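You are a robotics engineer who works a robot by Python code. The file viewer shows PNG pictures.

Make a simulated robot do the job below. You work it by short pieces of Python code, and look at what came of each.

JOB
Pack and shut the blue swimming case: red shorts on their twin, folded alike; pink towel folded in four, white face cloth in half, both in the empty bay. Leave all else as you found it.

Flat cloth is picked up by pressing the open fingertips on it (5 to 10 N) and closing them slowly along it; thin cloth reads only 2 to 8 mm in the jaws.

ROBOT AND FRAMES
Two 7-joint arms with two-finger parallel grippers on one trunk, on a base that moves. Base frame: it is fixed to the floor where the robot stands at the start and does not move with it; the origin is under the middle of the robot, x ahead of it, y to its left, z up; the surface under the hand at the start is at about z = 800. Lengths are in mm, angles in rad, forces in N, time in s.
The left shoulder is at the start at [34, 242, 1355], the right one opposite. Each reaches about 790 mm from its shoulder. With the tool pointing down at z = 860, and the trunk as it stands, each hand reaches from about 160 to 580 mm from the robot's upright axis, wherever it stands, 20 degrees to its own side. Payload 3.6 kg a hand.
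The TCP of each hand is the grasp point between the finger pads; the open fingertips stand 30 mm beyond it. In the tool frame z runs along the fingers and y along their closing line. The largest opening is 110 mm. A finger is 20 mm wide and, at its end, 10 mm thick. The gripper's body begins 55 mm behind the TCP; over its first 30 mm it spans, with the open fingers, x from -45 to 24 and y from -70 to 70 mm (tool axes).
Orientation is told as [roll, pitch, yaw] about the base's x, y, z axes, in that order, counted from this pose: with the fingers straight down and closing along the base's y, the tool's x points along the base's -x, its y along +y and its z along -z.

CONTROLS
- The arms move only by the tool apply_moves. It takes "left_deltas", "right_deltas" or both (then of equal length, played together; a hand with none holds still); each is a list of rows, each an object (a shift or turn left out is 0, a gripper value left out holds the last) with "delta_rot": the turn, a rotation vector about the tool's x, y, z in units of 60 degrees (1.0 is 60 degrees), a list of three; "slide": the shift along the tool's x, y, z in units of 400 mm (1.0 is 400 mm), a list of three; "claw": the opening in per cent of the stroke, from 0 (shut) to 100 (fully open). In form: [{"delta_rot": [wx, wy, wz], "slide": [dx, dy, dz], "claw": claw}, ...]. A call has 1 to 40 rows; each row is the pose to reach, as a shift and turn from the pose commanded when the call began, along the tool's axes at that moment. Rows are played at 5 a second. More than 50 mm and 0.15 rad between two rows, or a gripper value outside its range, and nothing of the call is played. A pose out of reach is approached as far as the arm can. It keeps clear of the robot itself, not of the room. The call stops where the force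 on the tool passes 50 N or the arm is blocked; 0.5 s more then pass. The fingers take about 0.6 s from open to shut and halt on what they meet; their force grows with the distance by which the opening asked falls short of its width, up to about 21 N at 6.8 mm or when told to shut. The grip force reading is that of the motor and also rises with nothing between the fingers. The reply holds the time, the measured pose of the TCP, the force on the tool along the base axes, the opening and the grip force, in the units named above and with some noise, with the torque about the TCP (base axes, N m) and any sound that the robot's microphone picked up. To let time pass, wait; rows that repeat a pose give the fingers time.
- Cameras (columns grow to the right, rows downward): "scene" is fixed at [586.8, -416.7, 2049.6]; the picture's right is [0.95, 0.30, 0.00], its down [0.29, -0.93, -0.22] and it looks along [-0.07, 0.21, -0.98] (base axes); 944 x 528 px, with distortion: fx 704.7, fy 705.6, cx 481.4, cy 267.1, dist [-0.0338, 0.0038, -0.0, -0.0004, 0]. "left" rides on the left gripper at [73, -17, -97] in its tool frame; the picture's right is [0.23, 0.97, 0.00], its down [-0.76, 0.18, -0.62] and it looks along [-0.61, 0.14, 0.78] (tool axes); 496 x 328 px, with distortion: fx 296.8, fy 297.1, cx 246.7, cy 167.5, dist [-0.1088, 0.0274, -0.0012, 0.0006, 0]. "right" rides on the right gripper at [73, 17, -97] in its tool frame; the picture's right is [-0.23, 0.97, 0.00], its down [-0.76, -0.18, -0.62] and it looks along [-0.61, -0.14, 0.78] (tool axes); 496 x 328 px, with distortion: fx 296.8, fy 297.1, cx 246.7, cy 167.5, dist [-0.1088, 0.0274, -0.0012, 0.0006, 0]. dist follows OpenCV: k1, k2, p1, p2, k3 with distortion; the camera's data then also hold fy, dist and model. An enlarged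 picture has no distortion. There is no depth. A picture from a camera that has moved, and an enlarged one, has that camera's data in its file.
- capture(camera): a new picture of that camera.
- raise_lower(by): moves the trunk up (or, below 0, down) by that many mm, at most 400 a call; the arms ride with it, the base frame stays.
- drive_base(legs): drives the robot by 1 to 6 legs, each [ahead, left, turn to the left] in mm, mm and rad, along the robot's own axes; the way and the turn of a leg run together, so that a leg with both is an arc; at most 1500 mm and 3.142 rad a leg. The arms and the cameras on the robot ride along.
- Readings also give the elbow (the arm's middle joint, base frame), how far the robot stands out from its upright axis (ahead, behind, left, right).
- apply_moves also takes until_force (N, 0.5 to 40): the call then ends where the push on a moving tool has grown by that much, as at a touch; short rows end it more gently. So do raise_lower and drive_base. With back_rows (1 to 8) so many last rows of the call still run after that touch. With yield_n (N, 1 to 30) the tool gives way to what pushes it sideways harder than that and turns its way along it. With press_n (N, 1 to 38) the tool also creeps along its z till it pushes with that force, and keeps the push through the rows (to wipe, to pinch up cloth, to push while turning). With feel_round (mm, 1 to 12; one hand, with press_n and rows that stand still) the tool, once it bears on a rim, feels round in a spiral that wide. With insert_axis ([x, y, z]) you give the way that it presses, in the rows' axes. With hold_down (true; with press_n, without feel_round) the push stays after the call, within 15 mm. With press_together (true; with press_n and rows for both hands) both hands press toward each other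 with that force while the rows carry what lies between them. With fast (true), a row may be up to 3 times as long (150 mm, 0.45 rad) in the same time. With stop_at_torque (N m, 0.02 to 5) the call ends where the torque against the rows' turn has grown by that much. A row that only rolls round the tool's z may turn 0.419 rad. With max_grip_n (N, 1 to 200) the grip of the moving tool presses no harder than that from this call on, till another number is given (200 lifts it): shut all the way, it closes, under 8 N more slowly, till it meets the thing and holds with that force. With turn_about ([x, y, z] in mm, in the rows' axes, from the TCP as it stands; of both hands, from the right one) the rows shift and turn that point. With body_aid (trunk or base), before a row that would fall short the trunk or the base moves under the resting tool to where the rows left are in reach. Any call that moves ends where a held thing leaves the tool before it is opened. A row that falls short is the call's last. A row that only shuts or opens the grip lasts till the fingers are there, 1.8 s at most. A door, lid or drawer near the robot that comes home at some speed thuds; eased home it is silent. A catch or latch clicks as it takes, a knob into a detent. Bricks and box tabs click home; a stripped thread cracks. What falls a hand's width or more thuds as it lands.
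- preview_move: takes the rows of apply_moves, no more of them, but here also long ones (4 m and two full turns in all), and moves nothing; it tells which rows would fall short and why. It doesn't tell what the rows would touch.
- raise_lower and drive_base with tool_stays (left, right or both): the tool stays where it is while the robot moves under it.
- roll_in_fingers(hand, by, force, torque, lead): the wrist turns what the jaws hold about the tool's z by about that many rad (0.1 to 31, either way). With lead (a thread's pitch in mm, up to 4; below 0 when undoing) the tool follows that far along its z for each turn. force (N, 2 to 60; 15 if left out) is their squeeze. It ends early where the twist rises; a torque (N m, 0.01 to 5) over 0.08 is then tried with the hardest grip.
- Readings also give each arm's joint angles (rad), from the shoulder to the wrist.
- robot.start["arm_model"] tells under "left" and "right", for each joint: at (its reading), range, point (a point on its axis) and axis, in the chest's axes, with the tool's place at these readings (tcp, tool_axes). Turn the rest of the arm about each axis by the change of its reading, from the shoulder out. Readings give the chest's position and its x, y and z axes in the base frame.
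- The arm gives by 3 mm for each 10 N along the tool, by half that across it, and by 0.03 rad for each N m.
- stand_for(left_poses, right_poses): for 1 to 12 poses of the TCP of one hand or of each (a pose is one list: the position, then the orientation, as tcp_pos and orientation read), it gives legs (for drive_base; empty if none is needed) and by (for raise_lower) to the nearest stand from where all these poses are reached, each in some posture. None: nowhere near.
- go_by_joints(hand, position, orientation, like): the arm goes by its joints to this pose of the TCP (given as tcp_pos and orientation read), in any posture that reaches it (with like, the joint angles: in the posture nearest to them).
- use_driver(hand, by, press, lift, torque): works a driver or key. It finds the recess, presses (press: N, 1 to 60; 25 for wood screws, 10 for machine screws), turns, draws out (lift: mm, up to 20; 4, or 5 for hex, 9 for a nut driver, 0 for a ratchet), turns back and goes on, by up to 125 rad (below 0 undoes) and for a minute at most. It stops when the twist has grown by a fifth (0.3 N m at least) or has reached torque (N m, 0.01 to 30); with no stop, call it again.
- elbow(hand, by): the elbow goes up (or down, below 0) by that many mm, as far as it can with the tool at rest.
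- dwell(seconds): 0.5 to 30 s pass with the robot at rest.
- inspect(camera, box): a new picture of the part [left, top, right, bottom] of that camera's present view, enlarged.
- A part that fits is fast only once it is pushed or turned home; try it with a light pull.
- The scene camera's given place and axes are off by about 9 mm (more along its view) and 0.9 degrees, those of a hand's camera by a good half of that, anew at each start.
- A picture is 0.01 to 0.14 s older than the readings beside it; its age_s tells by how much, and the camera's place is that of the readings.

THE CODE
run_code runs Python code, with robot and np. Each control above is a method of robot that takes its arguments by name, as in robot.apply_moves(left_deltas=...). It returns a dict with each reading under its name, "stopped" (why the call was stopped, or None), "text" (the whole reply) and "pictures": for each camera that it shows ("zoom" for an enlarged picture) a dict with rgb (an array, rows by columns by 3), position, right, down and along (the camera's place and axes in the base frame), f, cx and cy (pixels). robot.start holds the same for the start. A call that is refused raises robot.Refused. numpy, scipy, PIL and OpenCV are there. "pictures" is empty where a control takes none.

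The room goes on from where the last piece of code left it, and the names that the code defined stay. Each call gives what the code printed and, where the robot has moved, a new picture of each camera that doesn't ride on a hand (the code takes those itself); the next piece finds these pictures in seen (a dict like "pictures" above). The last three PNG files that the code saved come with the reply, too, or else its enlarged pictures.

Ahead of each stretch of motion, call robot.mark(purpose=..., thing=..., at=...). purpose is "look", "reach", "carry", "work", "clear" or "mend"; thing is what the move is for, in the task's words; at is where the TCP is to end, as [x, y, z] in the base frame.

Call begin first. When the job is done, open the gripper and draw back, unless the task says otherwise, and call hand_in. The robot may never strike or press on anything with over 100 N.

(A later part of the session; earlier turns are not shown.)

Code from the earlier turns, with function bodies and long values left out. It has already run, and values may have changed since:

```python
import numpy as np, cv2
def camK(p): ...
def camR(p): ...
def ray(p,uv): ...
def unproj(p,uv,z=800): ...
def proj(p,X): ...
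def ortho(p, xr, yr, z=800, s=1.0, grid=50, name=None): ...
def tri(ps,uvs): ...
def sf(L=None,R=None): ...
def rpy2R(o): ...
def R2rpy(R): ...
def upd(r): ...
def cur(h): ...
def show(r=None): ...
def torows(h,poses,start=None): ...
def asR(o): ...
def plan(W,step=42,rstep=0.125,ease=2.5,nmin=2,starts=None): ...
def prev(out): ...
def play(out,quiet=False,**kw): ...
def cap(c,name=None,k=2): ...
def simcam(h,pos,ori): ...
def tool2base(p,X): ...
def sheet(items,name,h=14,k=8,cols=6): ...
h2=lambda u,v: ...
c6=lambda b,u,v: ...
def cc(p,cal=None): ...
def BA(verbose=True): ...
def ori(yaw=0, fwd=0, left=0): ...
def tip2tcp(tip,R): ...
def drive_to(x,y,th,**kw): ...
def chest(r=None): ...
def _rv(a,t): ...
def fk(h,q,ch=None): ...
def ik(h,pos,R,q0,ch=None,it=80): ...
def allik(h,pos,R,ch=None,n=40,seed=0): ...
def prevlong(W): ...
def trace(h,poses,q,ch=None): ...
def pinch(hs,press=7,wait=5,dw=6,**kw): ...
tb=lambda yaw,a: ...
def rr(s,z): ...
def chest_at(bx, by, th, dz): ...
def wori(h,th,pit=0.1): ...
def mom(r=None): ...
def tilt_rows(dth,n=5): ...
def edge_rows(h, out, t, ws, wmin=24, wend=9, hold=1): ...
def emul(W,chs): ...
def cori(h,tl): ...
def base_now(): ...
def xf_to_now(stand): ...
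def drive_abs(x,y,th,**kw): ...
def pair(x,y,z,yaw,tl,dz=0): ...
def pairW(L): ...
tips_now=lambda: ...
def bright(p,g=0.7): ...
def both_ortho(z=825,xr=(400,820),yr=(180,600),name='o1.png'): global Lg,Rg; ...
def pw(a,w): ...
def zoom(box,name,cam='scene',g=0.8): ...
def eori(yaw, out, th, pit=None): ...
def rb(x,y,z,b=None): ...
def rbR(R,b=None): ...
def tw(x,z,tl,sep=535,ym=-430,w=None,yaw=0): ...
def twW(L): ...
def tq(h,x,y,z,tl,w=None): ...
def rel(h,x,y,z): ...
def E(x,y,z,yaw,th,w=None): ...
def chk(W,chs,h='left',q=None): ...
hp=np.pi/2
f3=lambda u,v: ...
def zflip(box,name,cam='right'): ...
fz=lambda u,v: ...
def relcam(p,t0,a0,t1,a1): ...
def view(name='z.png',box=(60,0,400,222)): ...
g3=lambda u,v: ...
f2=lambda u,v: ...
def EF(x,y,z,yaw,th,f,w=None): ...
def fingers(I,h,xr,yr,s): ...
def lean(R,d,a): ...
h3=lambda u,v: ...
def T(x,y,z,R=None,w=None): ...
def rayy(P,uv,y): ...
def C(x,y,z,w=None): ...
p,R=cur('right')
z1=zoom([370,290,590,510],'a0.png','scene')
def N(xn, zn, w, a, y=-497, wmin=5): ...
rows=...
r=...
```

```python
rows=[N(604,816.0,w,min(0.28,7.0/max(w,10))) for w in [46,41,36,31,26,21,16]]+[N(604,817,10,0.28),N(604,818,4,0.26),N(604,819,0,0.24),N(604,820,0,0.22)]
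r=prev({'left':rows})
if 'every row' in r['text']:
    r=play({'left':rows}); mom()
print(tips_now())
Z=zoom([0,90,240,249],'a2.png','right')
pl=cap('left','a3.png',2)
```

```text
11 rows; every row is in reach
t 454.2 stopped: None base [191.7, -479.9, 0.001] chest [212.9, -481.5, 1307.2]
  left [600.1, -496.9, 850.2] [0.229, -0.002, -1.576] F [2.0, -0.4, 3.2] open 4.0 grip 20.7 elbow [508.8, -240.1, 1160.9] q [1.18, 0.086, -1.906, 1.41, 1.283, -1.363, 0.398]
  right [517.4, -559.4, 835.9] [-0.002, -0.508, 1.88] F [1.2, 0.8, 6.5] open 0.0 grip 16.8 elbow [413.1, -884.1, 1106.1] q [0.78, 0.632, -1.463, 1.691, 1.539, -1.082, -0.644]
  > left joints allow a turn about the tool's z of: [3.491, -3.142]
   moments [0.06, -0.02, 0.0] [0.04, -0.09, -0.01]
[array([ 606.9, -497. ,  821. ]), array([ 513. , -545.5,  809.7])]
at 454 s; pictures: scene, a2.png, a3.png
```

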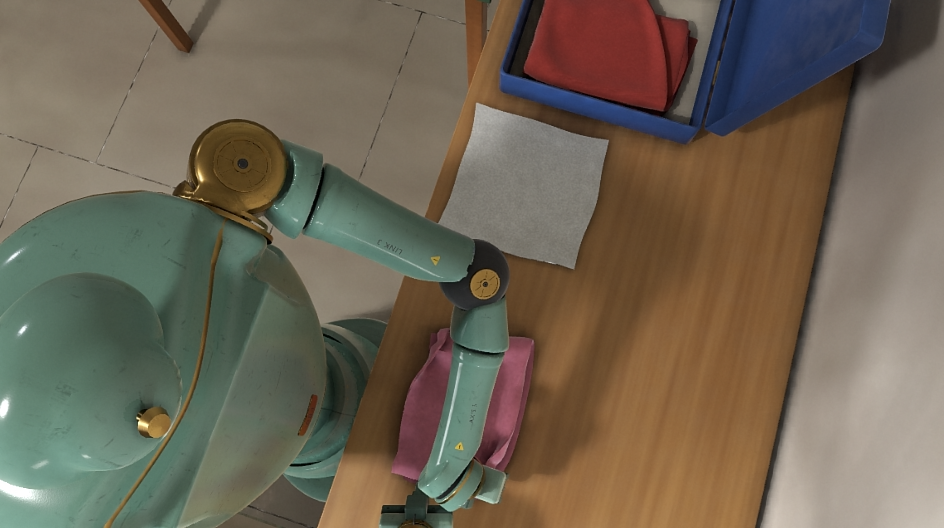

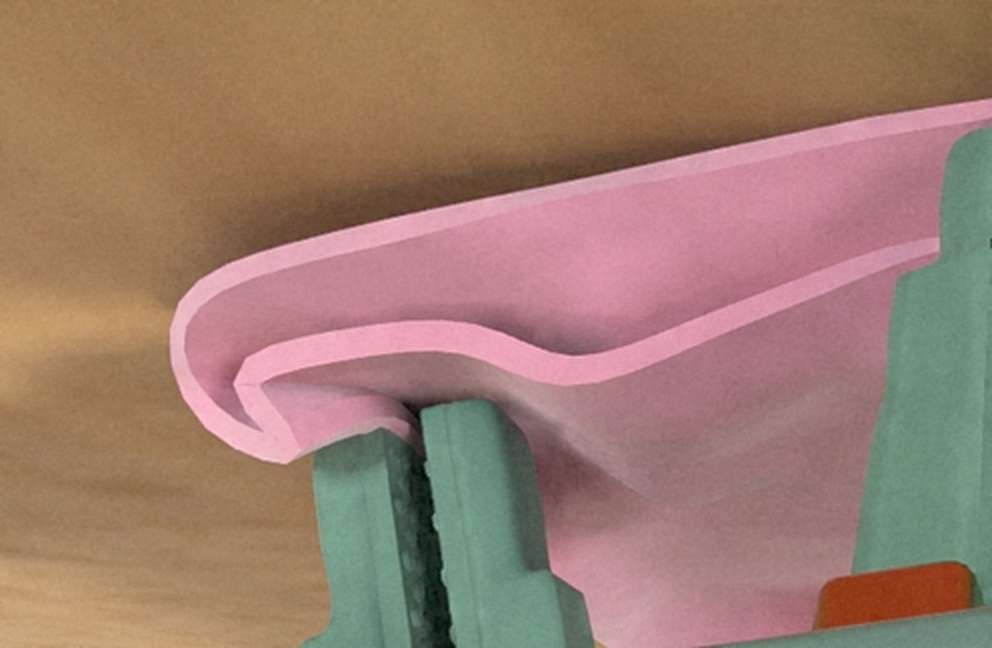

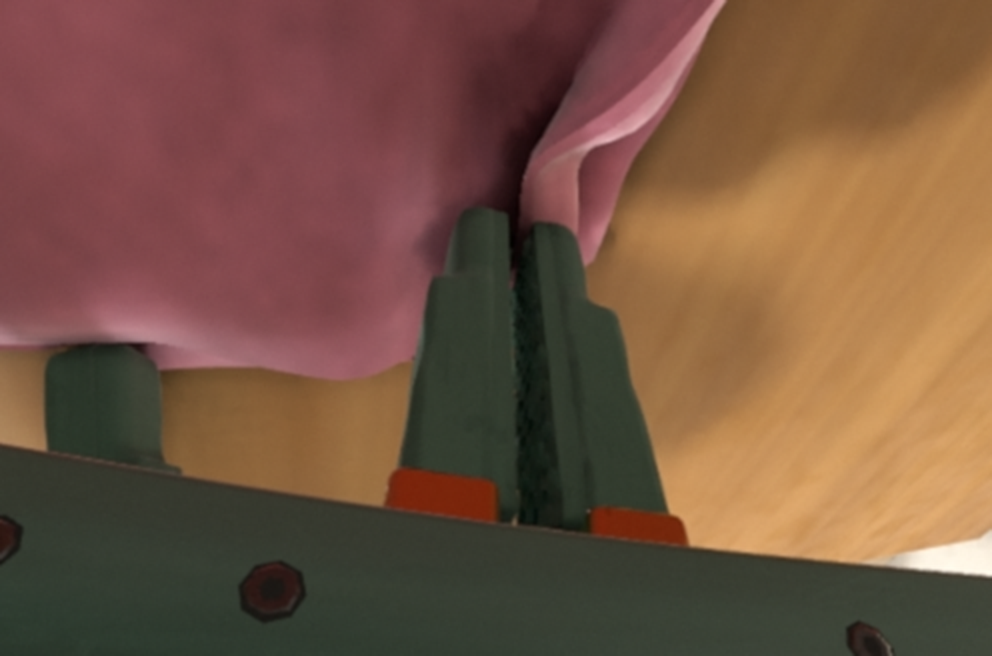

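```python
Rf=ori(-hp,0.12,0)
W=[T(614,-497,831,ori(-hp,0.2,0)),T(640,-497,833,Rf),T(660,-496,824,Rf)]
o=plan({'left':W},step=12); r=prev(o)
robot.mark(purpose='mend',thing='pink towel',at=[float(a) for a in W[-1][0].round(0)])
if 'every row' in r['text']:
    r=play(o); mom()
print(tips_now())
z1=zoom([370,290,590,510],'a0.png','scene')
I=ortho(cc(z1),(400,700),(-570,-220),812,3,50,'a1.png')
pr=cap('right','a2.png',2)
pl=cap('left','a3.png',2)
```

```text
7 rows; every row is in reach
t 456.2 stopped: None base [191.7, -479.9, 0.001] chest [212.6, -481.7, 1307.0]
  left [655.3, -496.2, 853.6] [0.11, 0.002, -1.567] F [-2.2, -0.9, 1.3] open 3.8 grip 20.5 elbow [510.0, -264.9, 1165.2] q [1.187, 0.005, -1.815, 1.075, 1.525, -1.323, 0.035]
  right [517.4, -559.3, 836.0] [-0.002, -0.506, 1.88] F [2.0, 0.2, 6.3] open 0.0 grip 16.3 elbow [413.0, -883.1, 1106.0] q [0.78, 0.632, -1.463, 1.691, 1.538, -1.082, -0.641]
  > left joints allow a turn about the tool's z of: [2.967, -2.967]
   moments [0.0, 0.19, 0.04] [0.02, -0.1, -0.04]
[array([ 658.6, -496.1,  823.8]), array([ 513. , -545.4,  809.8])]
at 456 s; pictures: scene, a1.png, a2.png, a3.png
```

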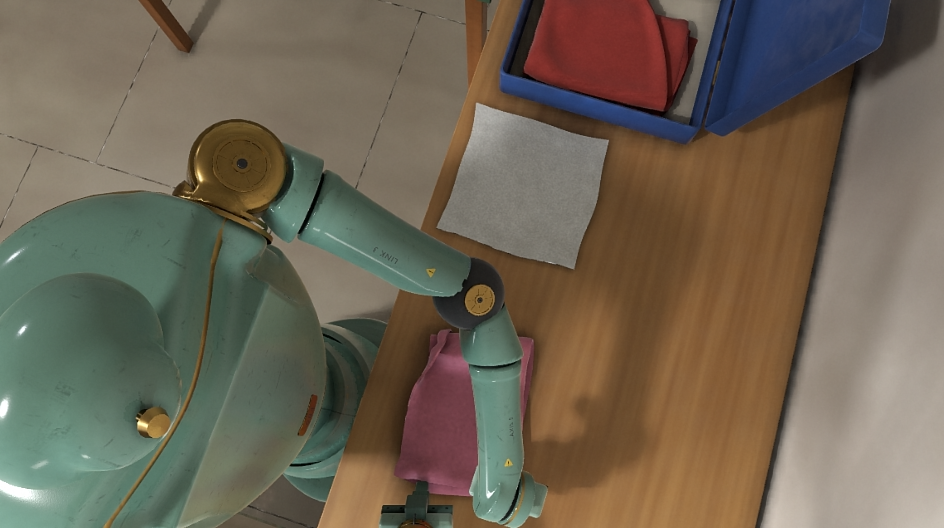

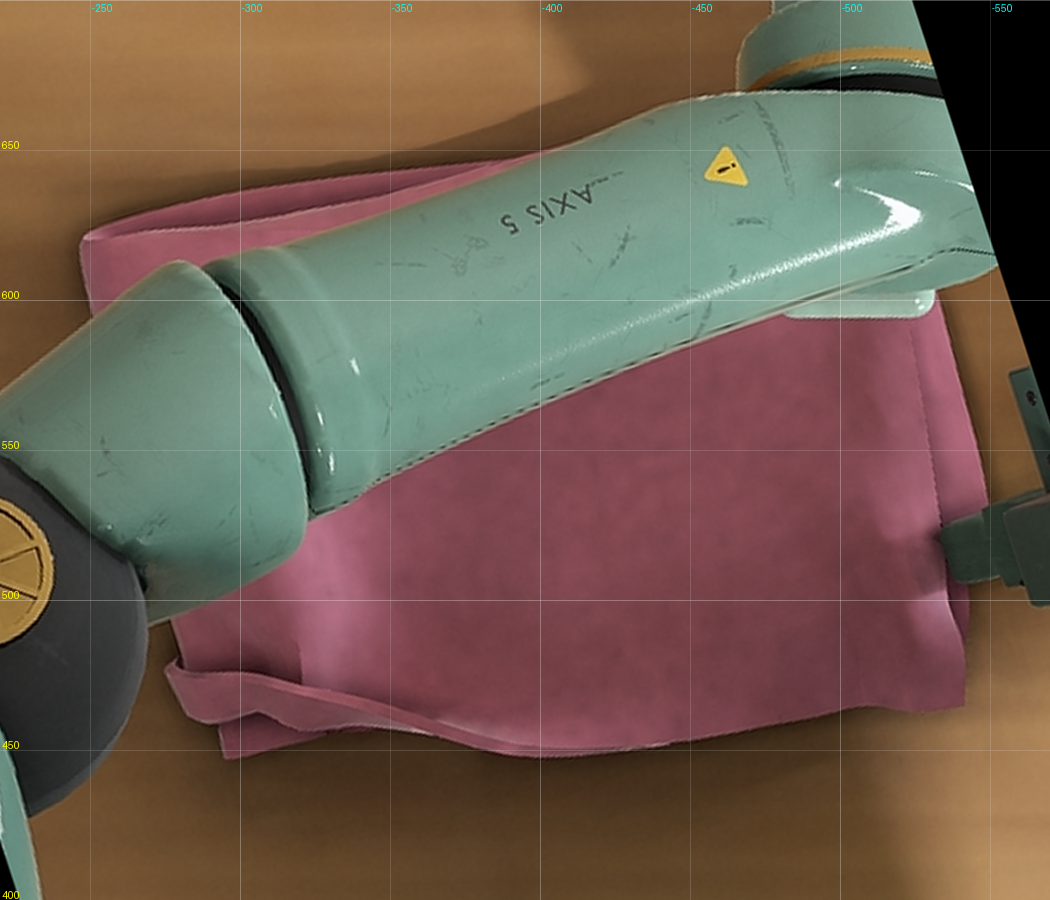

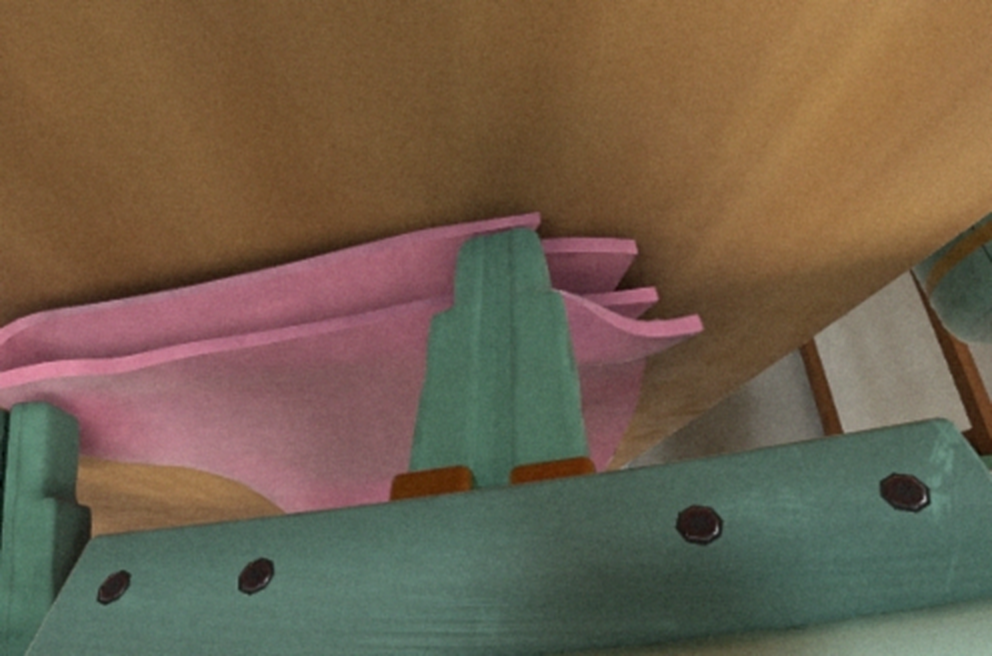

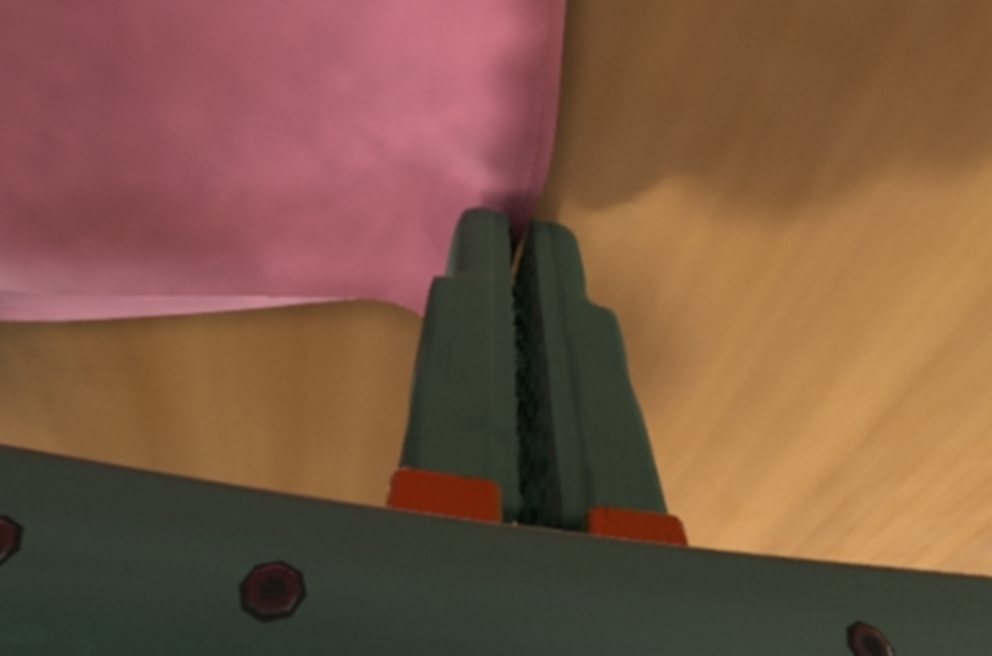

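```python
robot.mark(purpose='clear',thing='pink towel',at=[560,-505,905])
r=play({'left':[N(654,823,6,0.11,-496),N(653,824,14,0.10,-496),N(652,826,22,0.08,-496)]},quiet=True)
Rview=lean(ori(hp,0,0),np.array([0,1.,0]),0.25)
yw=0.17
W={'left':[T(662,-496,850,ori(-hp,0.08,0),34),T(640,-495,885,ori(-1.1,0.04,0),55),E(560,-508,880,yw,-0.1,88)],
   'right':[C(516,-562,822,0),(np.array([530,-630,930.]),lean(ori(hp+0.15),np.array([0,1.,0]),0.38),50),(np.array([535,-701,1000.]),Rview,95)]}
o=plan(W,step=38,rstep=0.14); r=prev(o)
if 'every row' in r['text']:
    r=play(o); mom()
z1=zoom([370,290,590,510],'a0.png','scene')
I=ortho(cc(z1),(400,700),(-570,-220),812,3,50,'a1.png')
v1=view('a2.png',(110,40,400,232))
pl=cap('left','a3.png',2)
```

```text
15 rows; every row is in reach
t 460.7 stopped: None base [191.7, -479.9, 0.001] chest [213.1, -481.9, 1307.0]
  left [561.2, -511.4, 910.4] [0.106, 0.002, 0.166] F [0.4, -0.3, 0.2] open 86.3 grip 0.0 elbow [531.1, -269.1, 1219.2] q [1.386, -0.012, -1.963, 1.45, 1.812, -1.508, 2.152]
  right [534.5, -700.7, 998.4] [0.005, -0.248, 1.572] F [-0.2, 0.2, 0.2] open 96.0 grip 0.0 elbow [380.0, -988.0, 1226.0] q [1.101, 1.101, -1.403, 2.19, 1.749, -1.475, -0.08]
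  > left joints allow a turn about the tool's z of: [5.236, -0.873]
  > right joints allow a turn about the tool's z of: [2.967, -2.967]
   moments [0.04, 0.06, 0.01] [-0.04, -0.03, -0.01]
at 461 s; pictures: scene, a1.png, a2.png, a3.png
```

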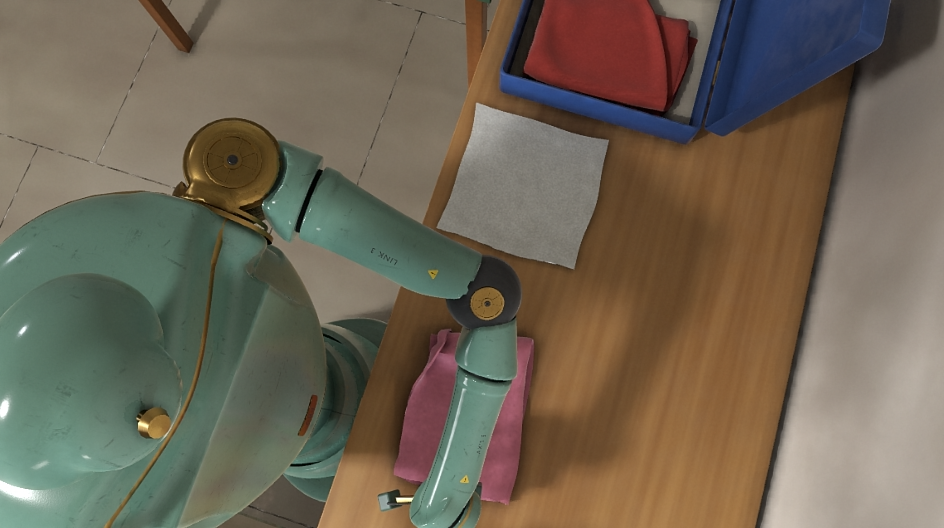

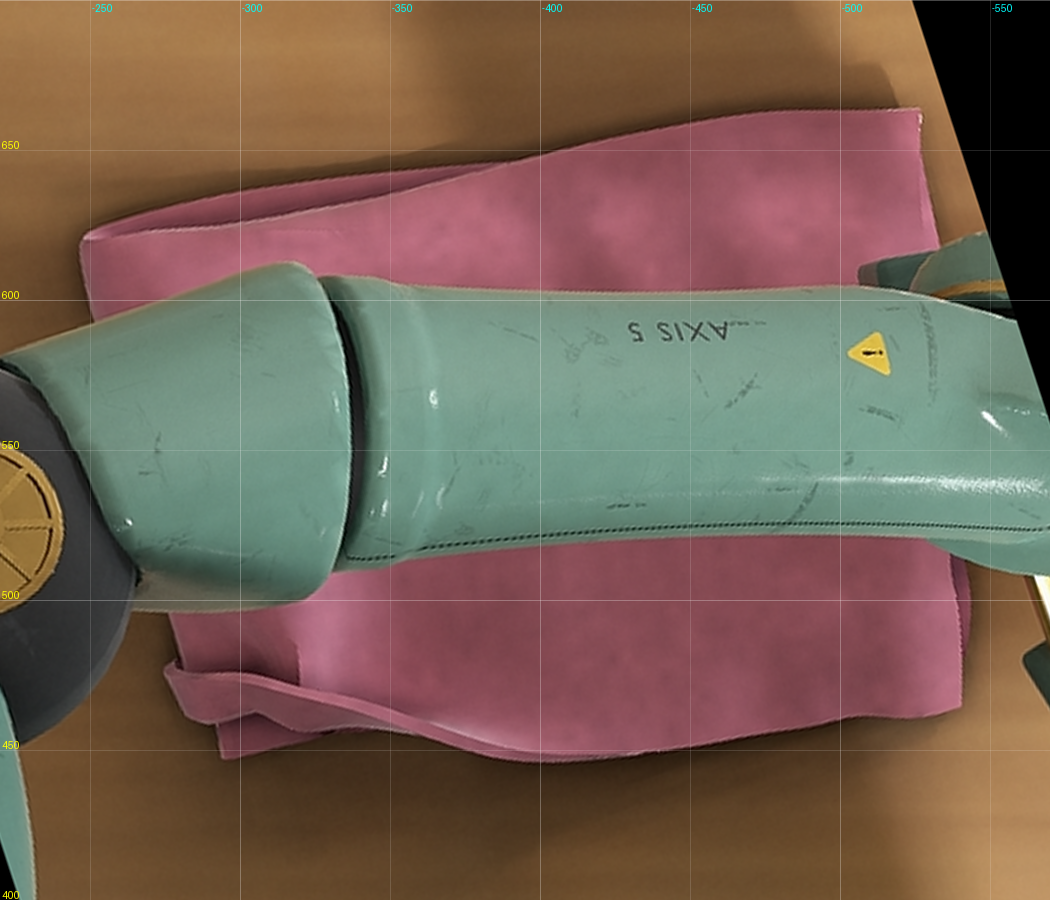

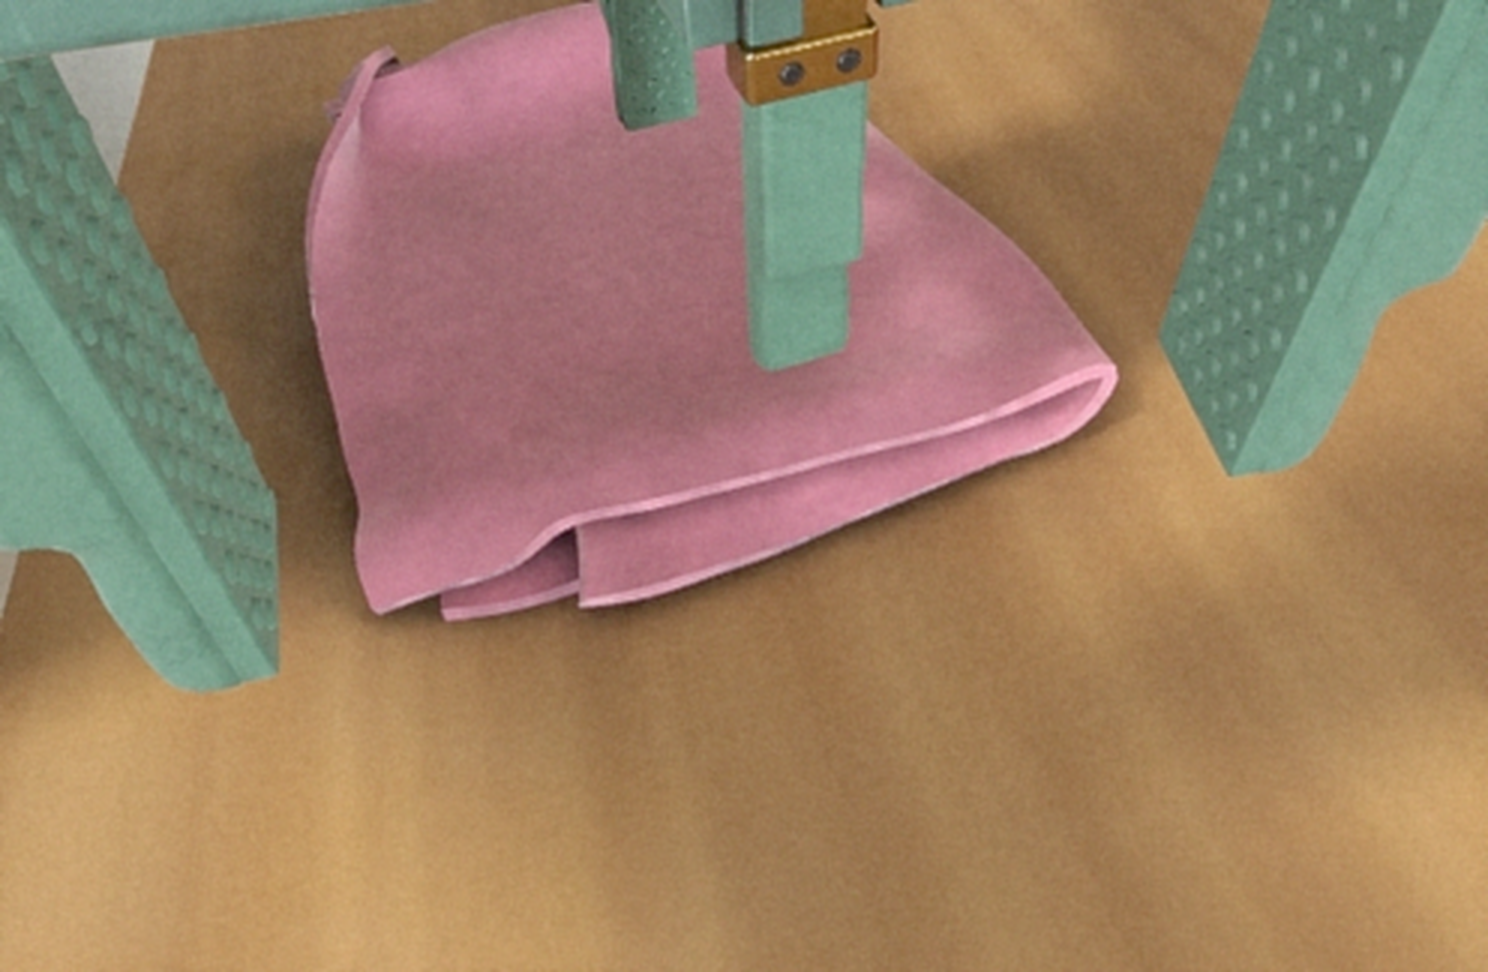

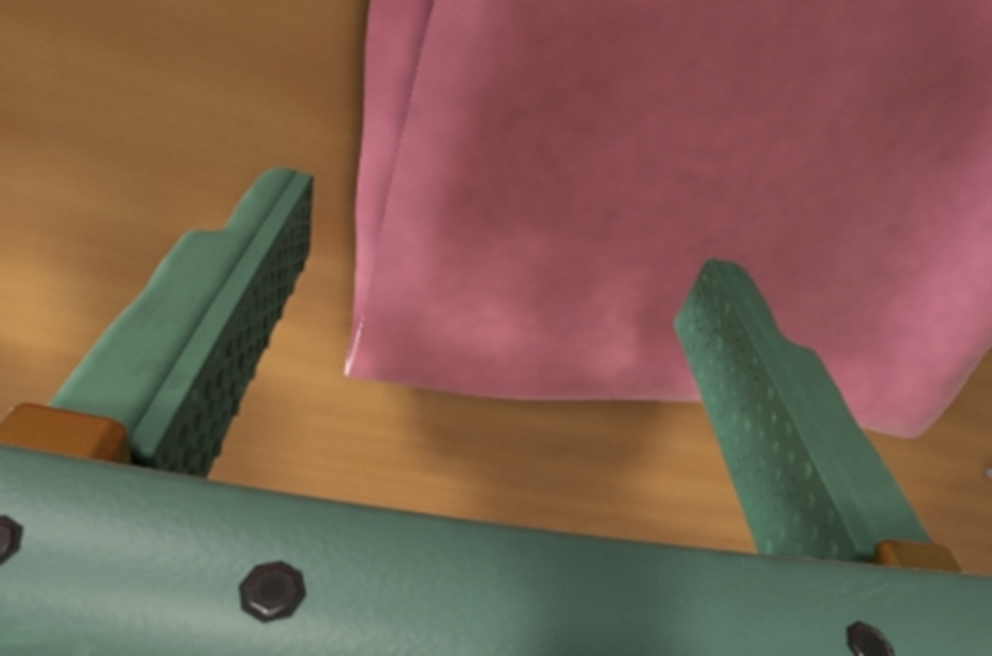

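```python
P=cc(v1)
for n,uv,z in [('L3 corner',(582,603),804),('L3',(700,578),805),('L3',(800,543),806),('L3',(900,497),808),('L4',(700,490),819),('L4',(800,468),819),('L1c',(445,615),802),('L4c',(378,610),804),('fold',(1113,375),820)]:
    print(n,unproj(P,[g3(*uv)],z).round(1))
yw=0.17; t_=14.5; w0=88; th=-t_/(w0+10)
W=[E(561,-508,840,yw,th,w0),E(561,-508.5,811,yw,th,w0)]
o=plan({'left':W},step=25); r=prev(o)
robot.mark(purpose='reach',thing='pink towel',at=[float(a) for a in W[-1][0].round(0)])
if 'every row' in r['text']:
    r=play(o,quiet=True); mom()
    p,R=W[-1][:2]
    r=play({'left':[(p,R,None)]*3},press_n=7.5); mom()
v1=view('a2.png',(150,40,390,199))
pl=cap('left','a3.png',2)
print(tips_now())
```

```text
L3 corner [[ 508.1 -551.7  804. ]]
L3 [[ 537.7 -552.3  805. ]]
L3 [[ 564.2 -548.4  806. ]]
L3 [[ 592.5 -541.5  808. ]]
L4 [[ 541.9 -536.1  819. ]]
L4 [[ 568.  -535.2  819. ]]
L1c [[ 474.4 -544.6  802. ]]
L4c [[ 458.4 -540.4  804. ]]
fold [[ 657.  -524.4  820. ]]
5 rows; every row is in reach
   moments [0.07, 0.08, 0.0] [-0.04, -0.05, -0.01]
t 462.8 stopped: None base [191.7, -479.9, 0.001] chest [213.0, -481.8, 1307.1]
  left [561.3, -512.3, 837.6] [0.15, -0.005, 0.171] F [0.6, -0.8, 2.4] open 86.3 grip 0.0 elbow [508.0, -296.1, 1171.0] q [1.216, -0.099, -2.014, 1.194, 1.71, -1.447, 2.042]
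  right [534.4, -700.7, 998.3] [0.005, -0.248, 1.572] F [-0.2, 0.2, 0.3] open 96.0 grip 0.0 elbow [380.0, -988.0, 1226.0] q [1.101, 1.101, -1.403, 2.19, 1.749, -1.475, -0.08]
  > left joints allow a turn about the tool's z of: [5.061, -1.047]
   moments [0.15, 0.07, 0.01] [-0.03, -0.03, -0.01]
[array([ 560.7, -507.9,  807.9]), array([ 534.2, -693.3,  969.2])]
at 463 s; pictures: scene, a2.png, a3.png
```

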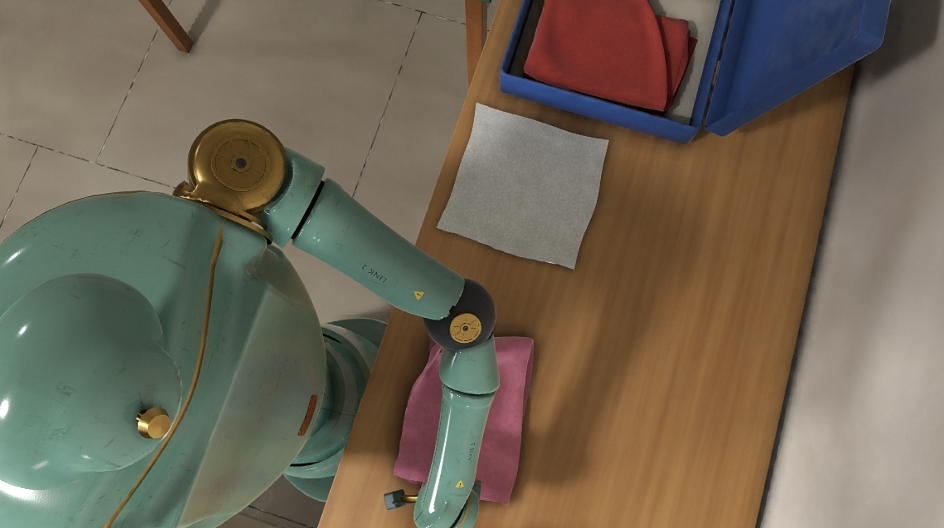

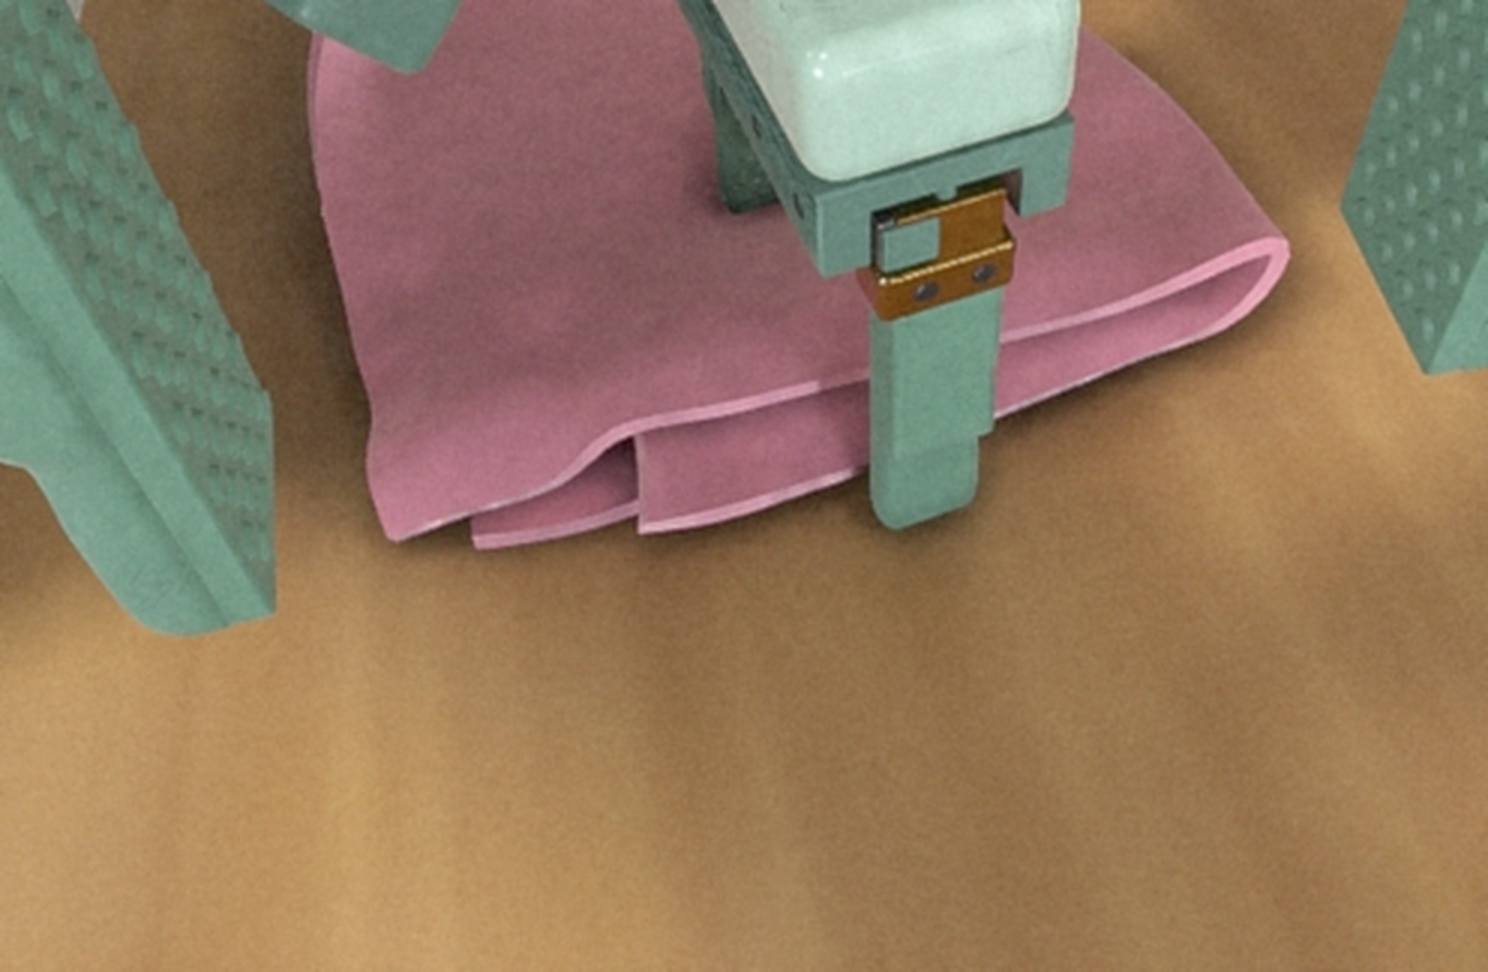

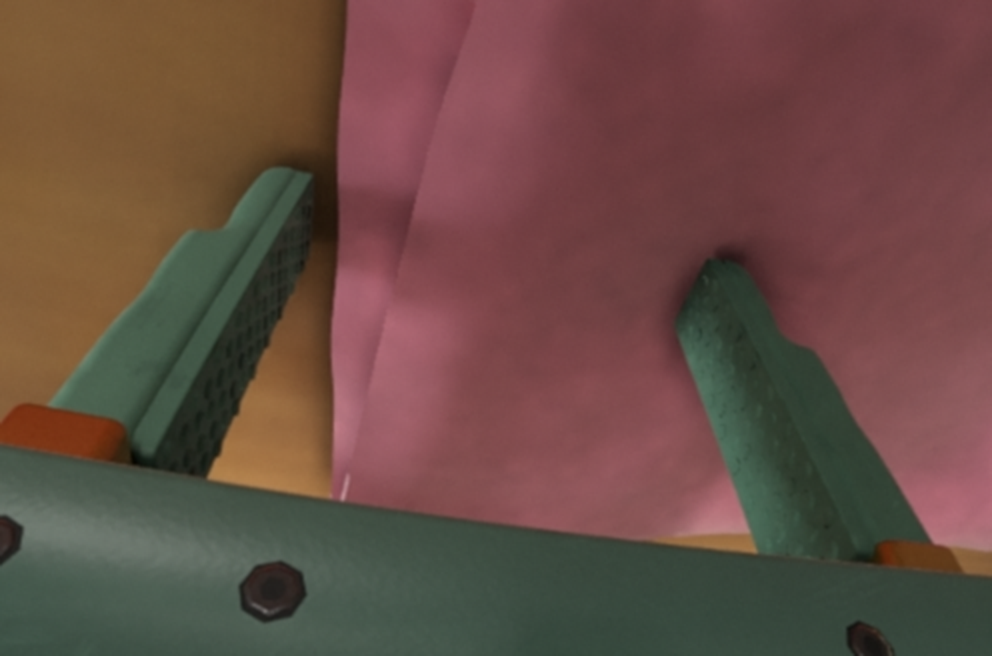

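```python
out=np.array([np.sin(yw),-np.cos(yw),0])
rows=edge_rows('left',out,13.0,[86,86,81,75,69,63,57,51,45,39,33,27,21,14,6,0,0],wmin=36,wend=23)
robot.mark(purpose='work',thing='pink towel',at=[float(a) for a in rows[-1][0].round(0)])
r=prev({'left':rows})
if 'every row' in r['text']:
    r=play({'left':rows},press_n=7.5); mom()
v1=view('a2.png',(150,40,390,199))
pl=cap('left','a3.png',2)
print(tips_now())
```

```text
17 rows; every row is in reach
t 466.4 stopped: None base [191.7, -479.9, 0.001] chest [212.6, -482.1, 1307.1]
  left [557.5, -485.5, 837.8] [0.295, -0.005, 0.171] F [-0.2, -1.9, 7.1] open 21.6 grip 21.1 elbow [509.0, -300.9, 1172.9] q [1.229, -0.117, -2.059, 1.171, 1.808, -1.583, 2.087]
  right [534.1, -700.9, 998.4] [0.005, -0.248, 1.572] F [-0.4, 0.0, -0.1] open 96.0 grip 0.0 elbow [380.0, -988.0, 1226.0] q [1.101, 1.101, -1.403, 2.19, 1.749, -1.475, -0.08]
  > left joints allow a turn about the tool's z of: [5.061, -1.047]
   moments [0.12, 0.1, -0.01] [0.01, -0.04, -0.01]
[array([ 556.2, -476.9,  809.1]), array([ 533.9, -693.5,  969.3])]
at 466 s; pictures: scene, a2.png, a3.png
```

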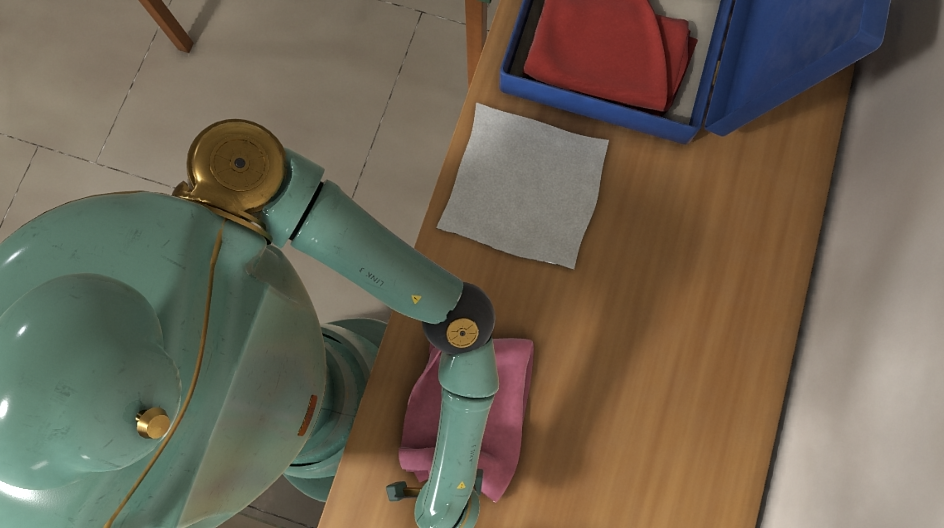

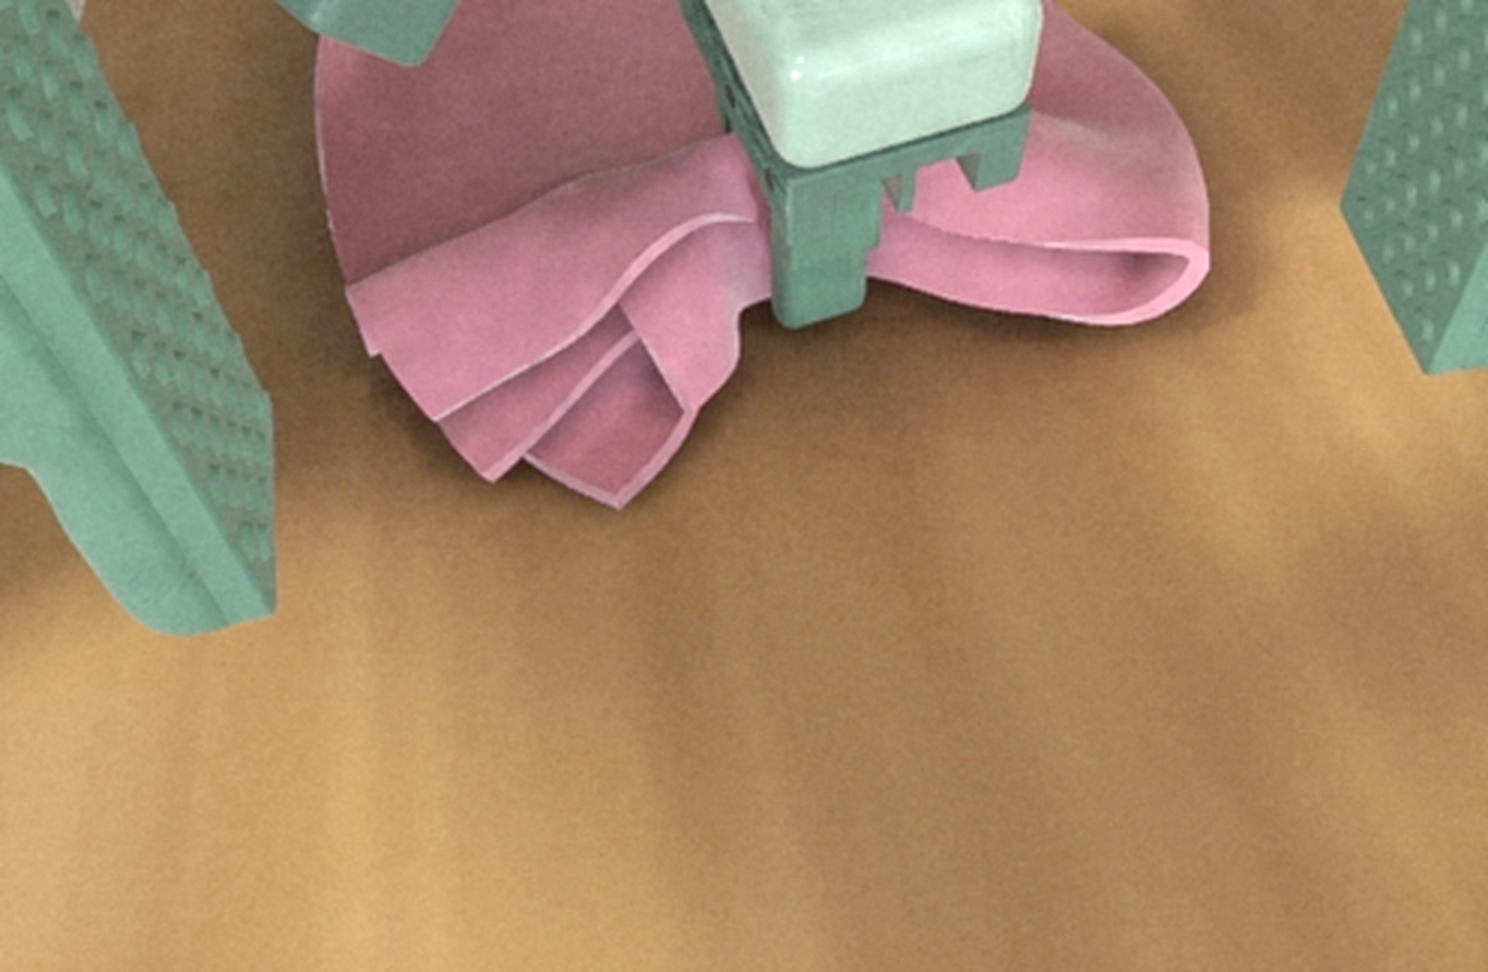

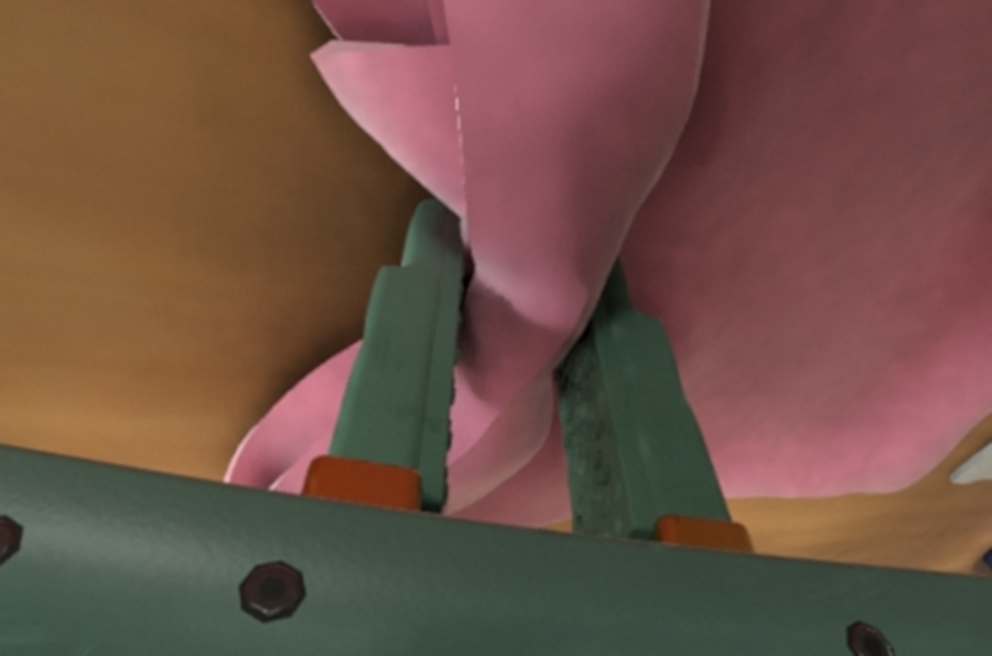

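```python
W={'left':[EF(555,-468,845,yw,-0.28,0.0),EF(552,-438,915,yw,-0.2,0.03),EF(548,-380,985,0.1,-0.12,0.08),EF(546,-305,1035,0.0,-0.04,0.12),EF(548,-270,1085,-0.1,0,0.15)],
   'right':[(np.array([535,-700,1000.+k*36]),lean(ori(hp,0,0),np.array([0,1.,0]),0.25+0.06*k),None) for k in [0.5,1.5,2.8,4,5]]}
o=plan(W,step=30); r=prev(o)
robot.mark(purpose='carry',thing='pink towel',at=[float(a) for a in W['left'][-1][0].round(0)])
if 'every row' in r['text']:
    r=play(o); mom()
v1=view('a2.png',(110,40,400,232))
pl=cap('left','a3.png',2)
print(tips_now())
```

```text
14 rows; every row is in reach
t 469.8 stopped: None base [191.7, -479.9, 0.001] chest [213.2, -481.6, 1307.0]
  left [543.6, -268.1, 1112.2] [0.014, -0.143, -0.098] F [0.3, -0.4, -0.9] open 15.8 grip 18.1 elbow [426.0, 3.2, 1347.9] q [1.89, 0.97, -1.881, 2.353, 1.955, -1.641, 1.773]
  right [535.6, -699.6, 1179.9] [0.002, -0.546, 1.571] F [-0.5, 0.0, 0.4] open 96.0 grip 0.1 elbow [348.9, -1014.2, 1288.0] q [1.375, 1.276, -1.147, 2.244, 2.396, -1.555, -0.164]
  > left joints allow a turn about the tool's z of: [5.411, -1.222]
  > right joints allow a turn about the tool's z of: [3.316, -3.665]
   moments [0.09, 0.07, 0.17] [-0.02, -0.05, -0.04]
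[array([ 547.9, -268.1, 1082.5]), array([ 535.5, -684. , 1154.3])]
at 471 s; pictures: scene, a2.png, a3.png
```

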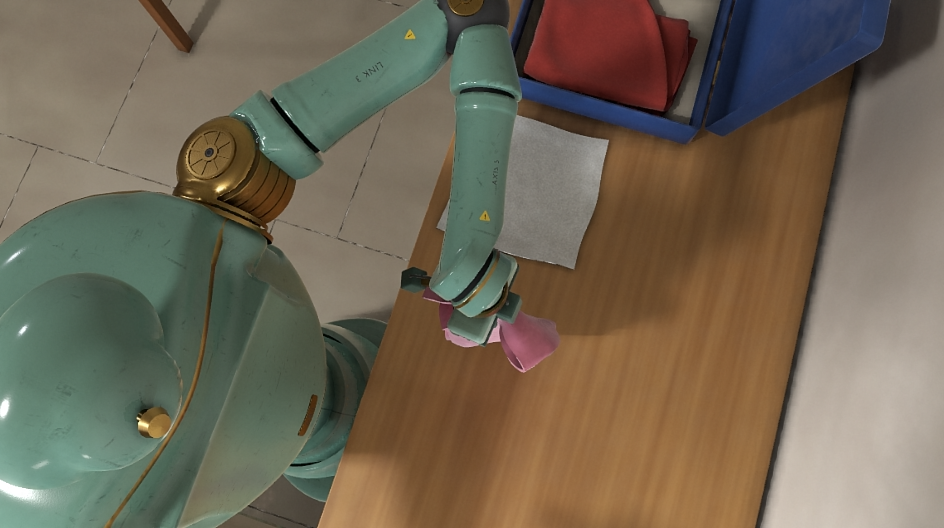

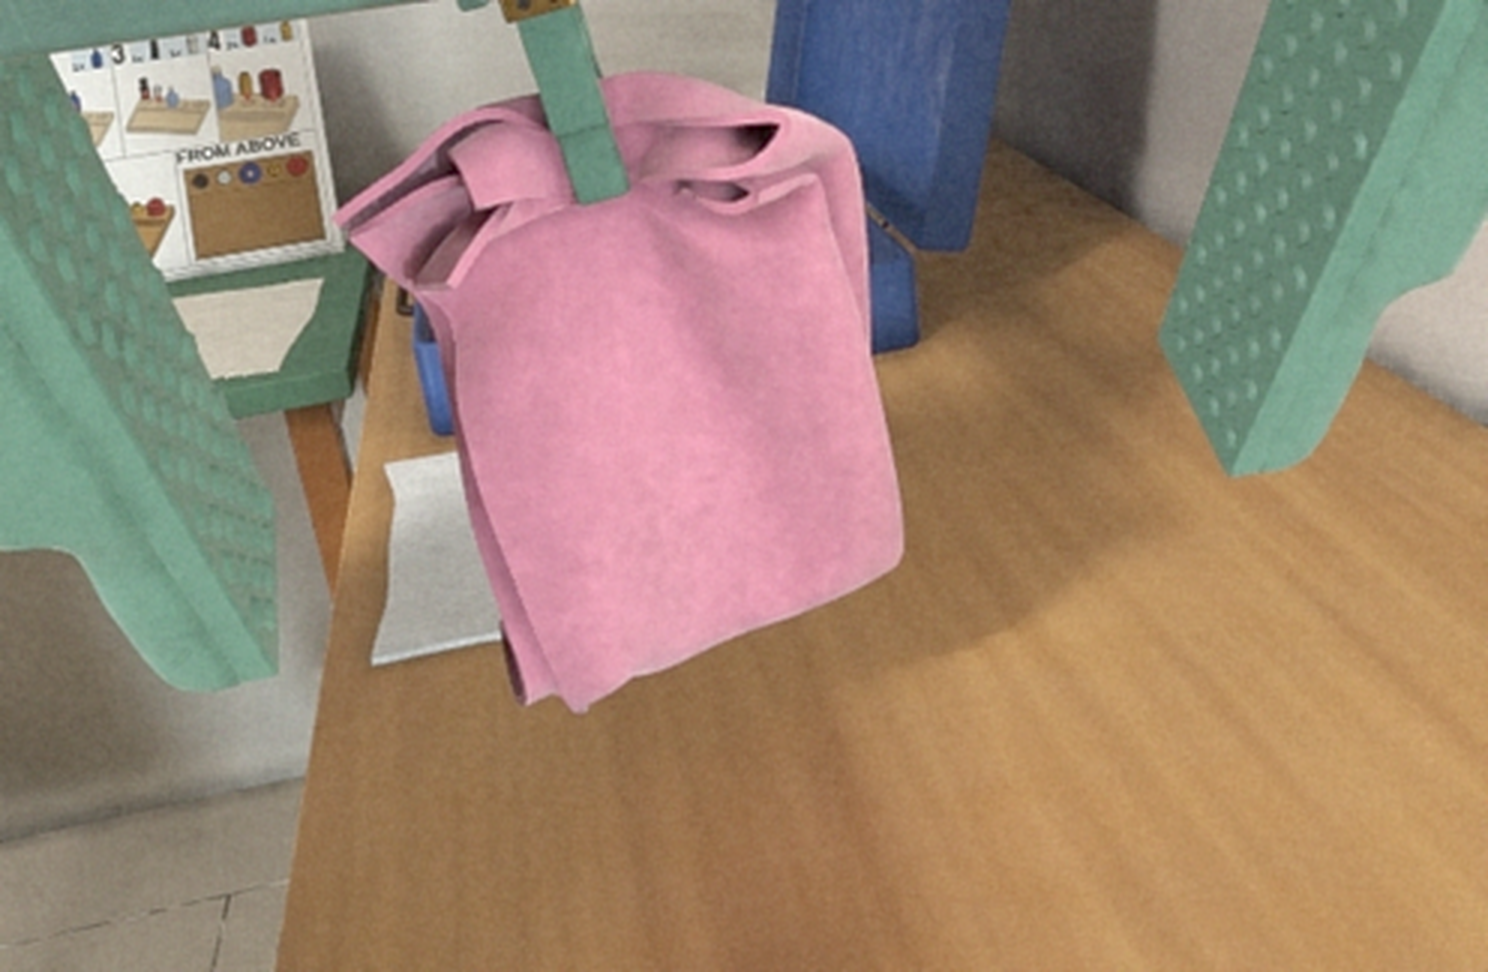

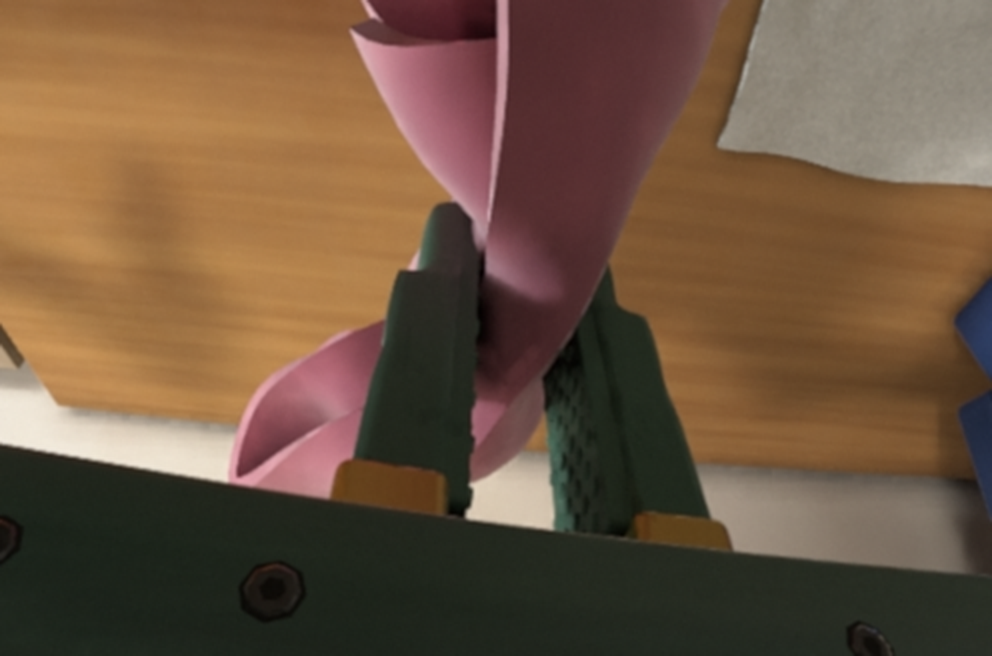

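```python
v2=view('a1.png',(220,160,340,239))
P=cc(v1)
for n,uv,y in [('bottom near',(580,712),-275),('bottom near inner',(525,703),-262),('bottom far',(900,560),-280),('top near corner',(335,217),-275),('far top',(855,160),-280),('tip',(605,198),-285)]:
    print(n,rayy(P,g3(*uv),y))
z1=zoom([400,250,600,400],'a0.png','scene')
```

```text
bottom near [ 494.2 -275.   852.7]
bottom near inner [ 471.  -262.   854.4]
bottom far [ 641.3 -280.   897.8]
top near corner [ 441.9 -275.  1087.5]
far top [ 639.2 -280.  1078. ]
tip [ 540.9 -285.  1080.6]
at 471 s; pictures: a1.png, a0.png
```

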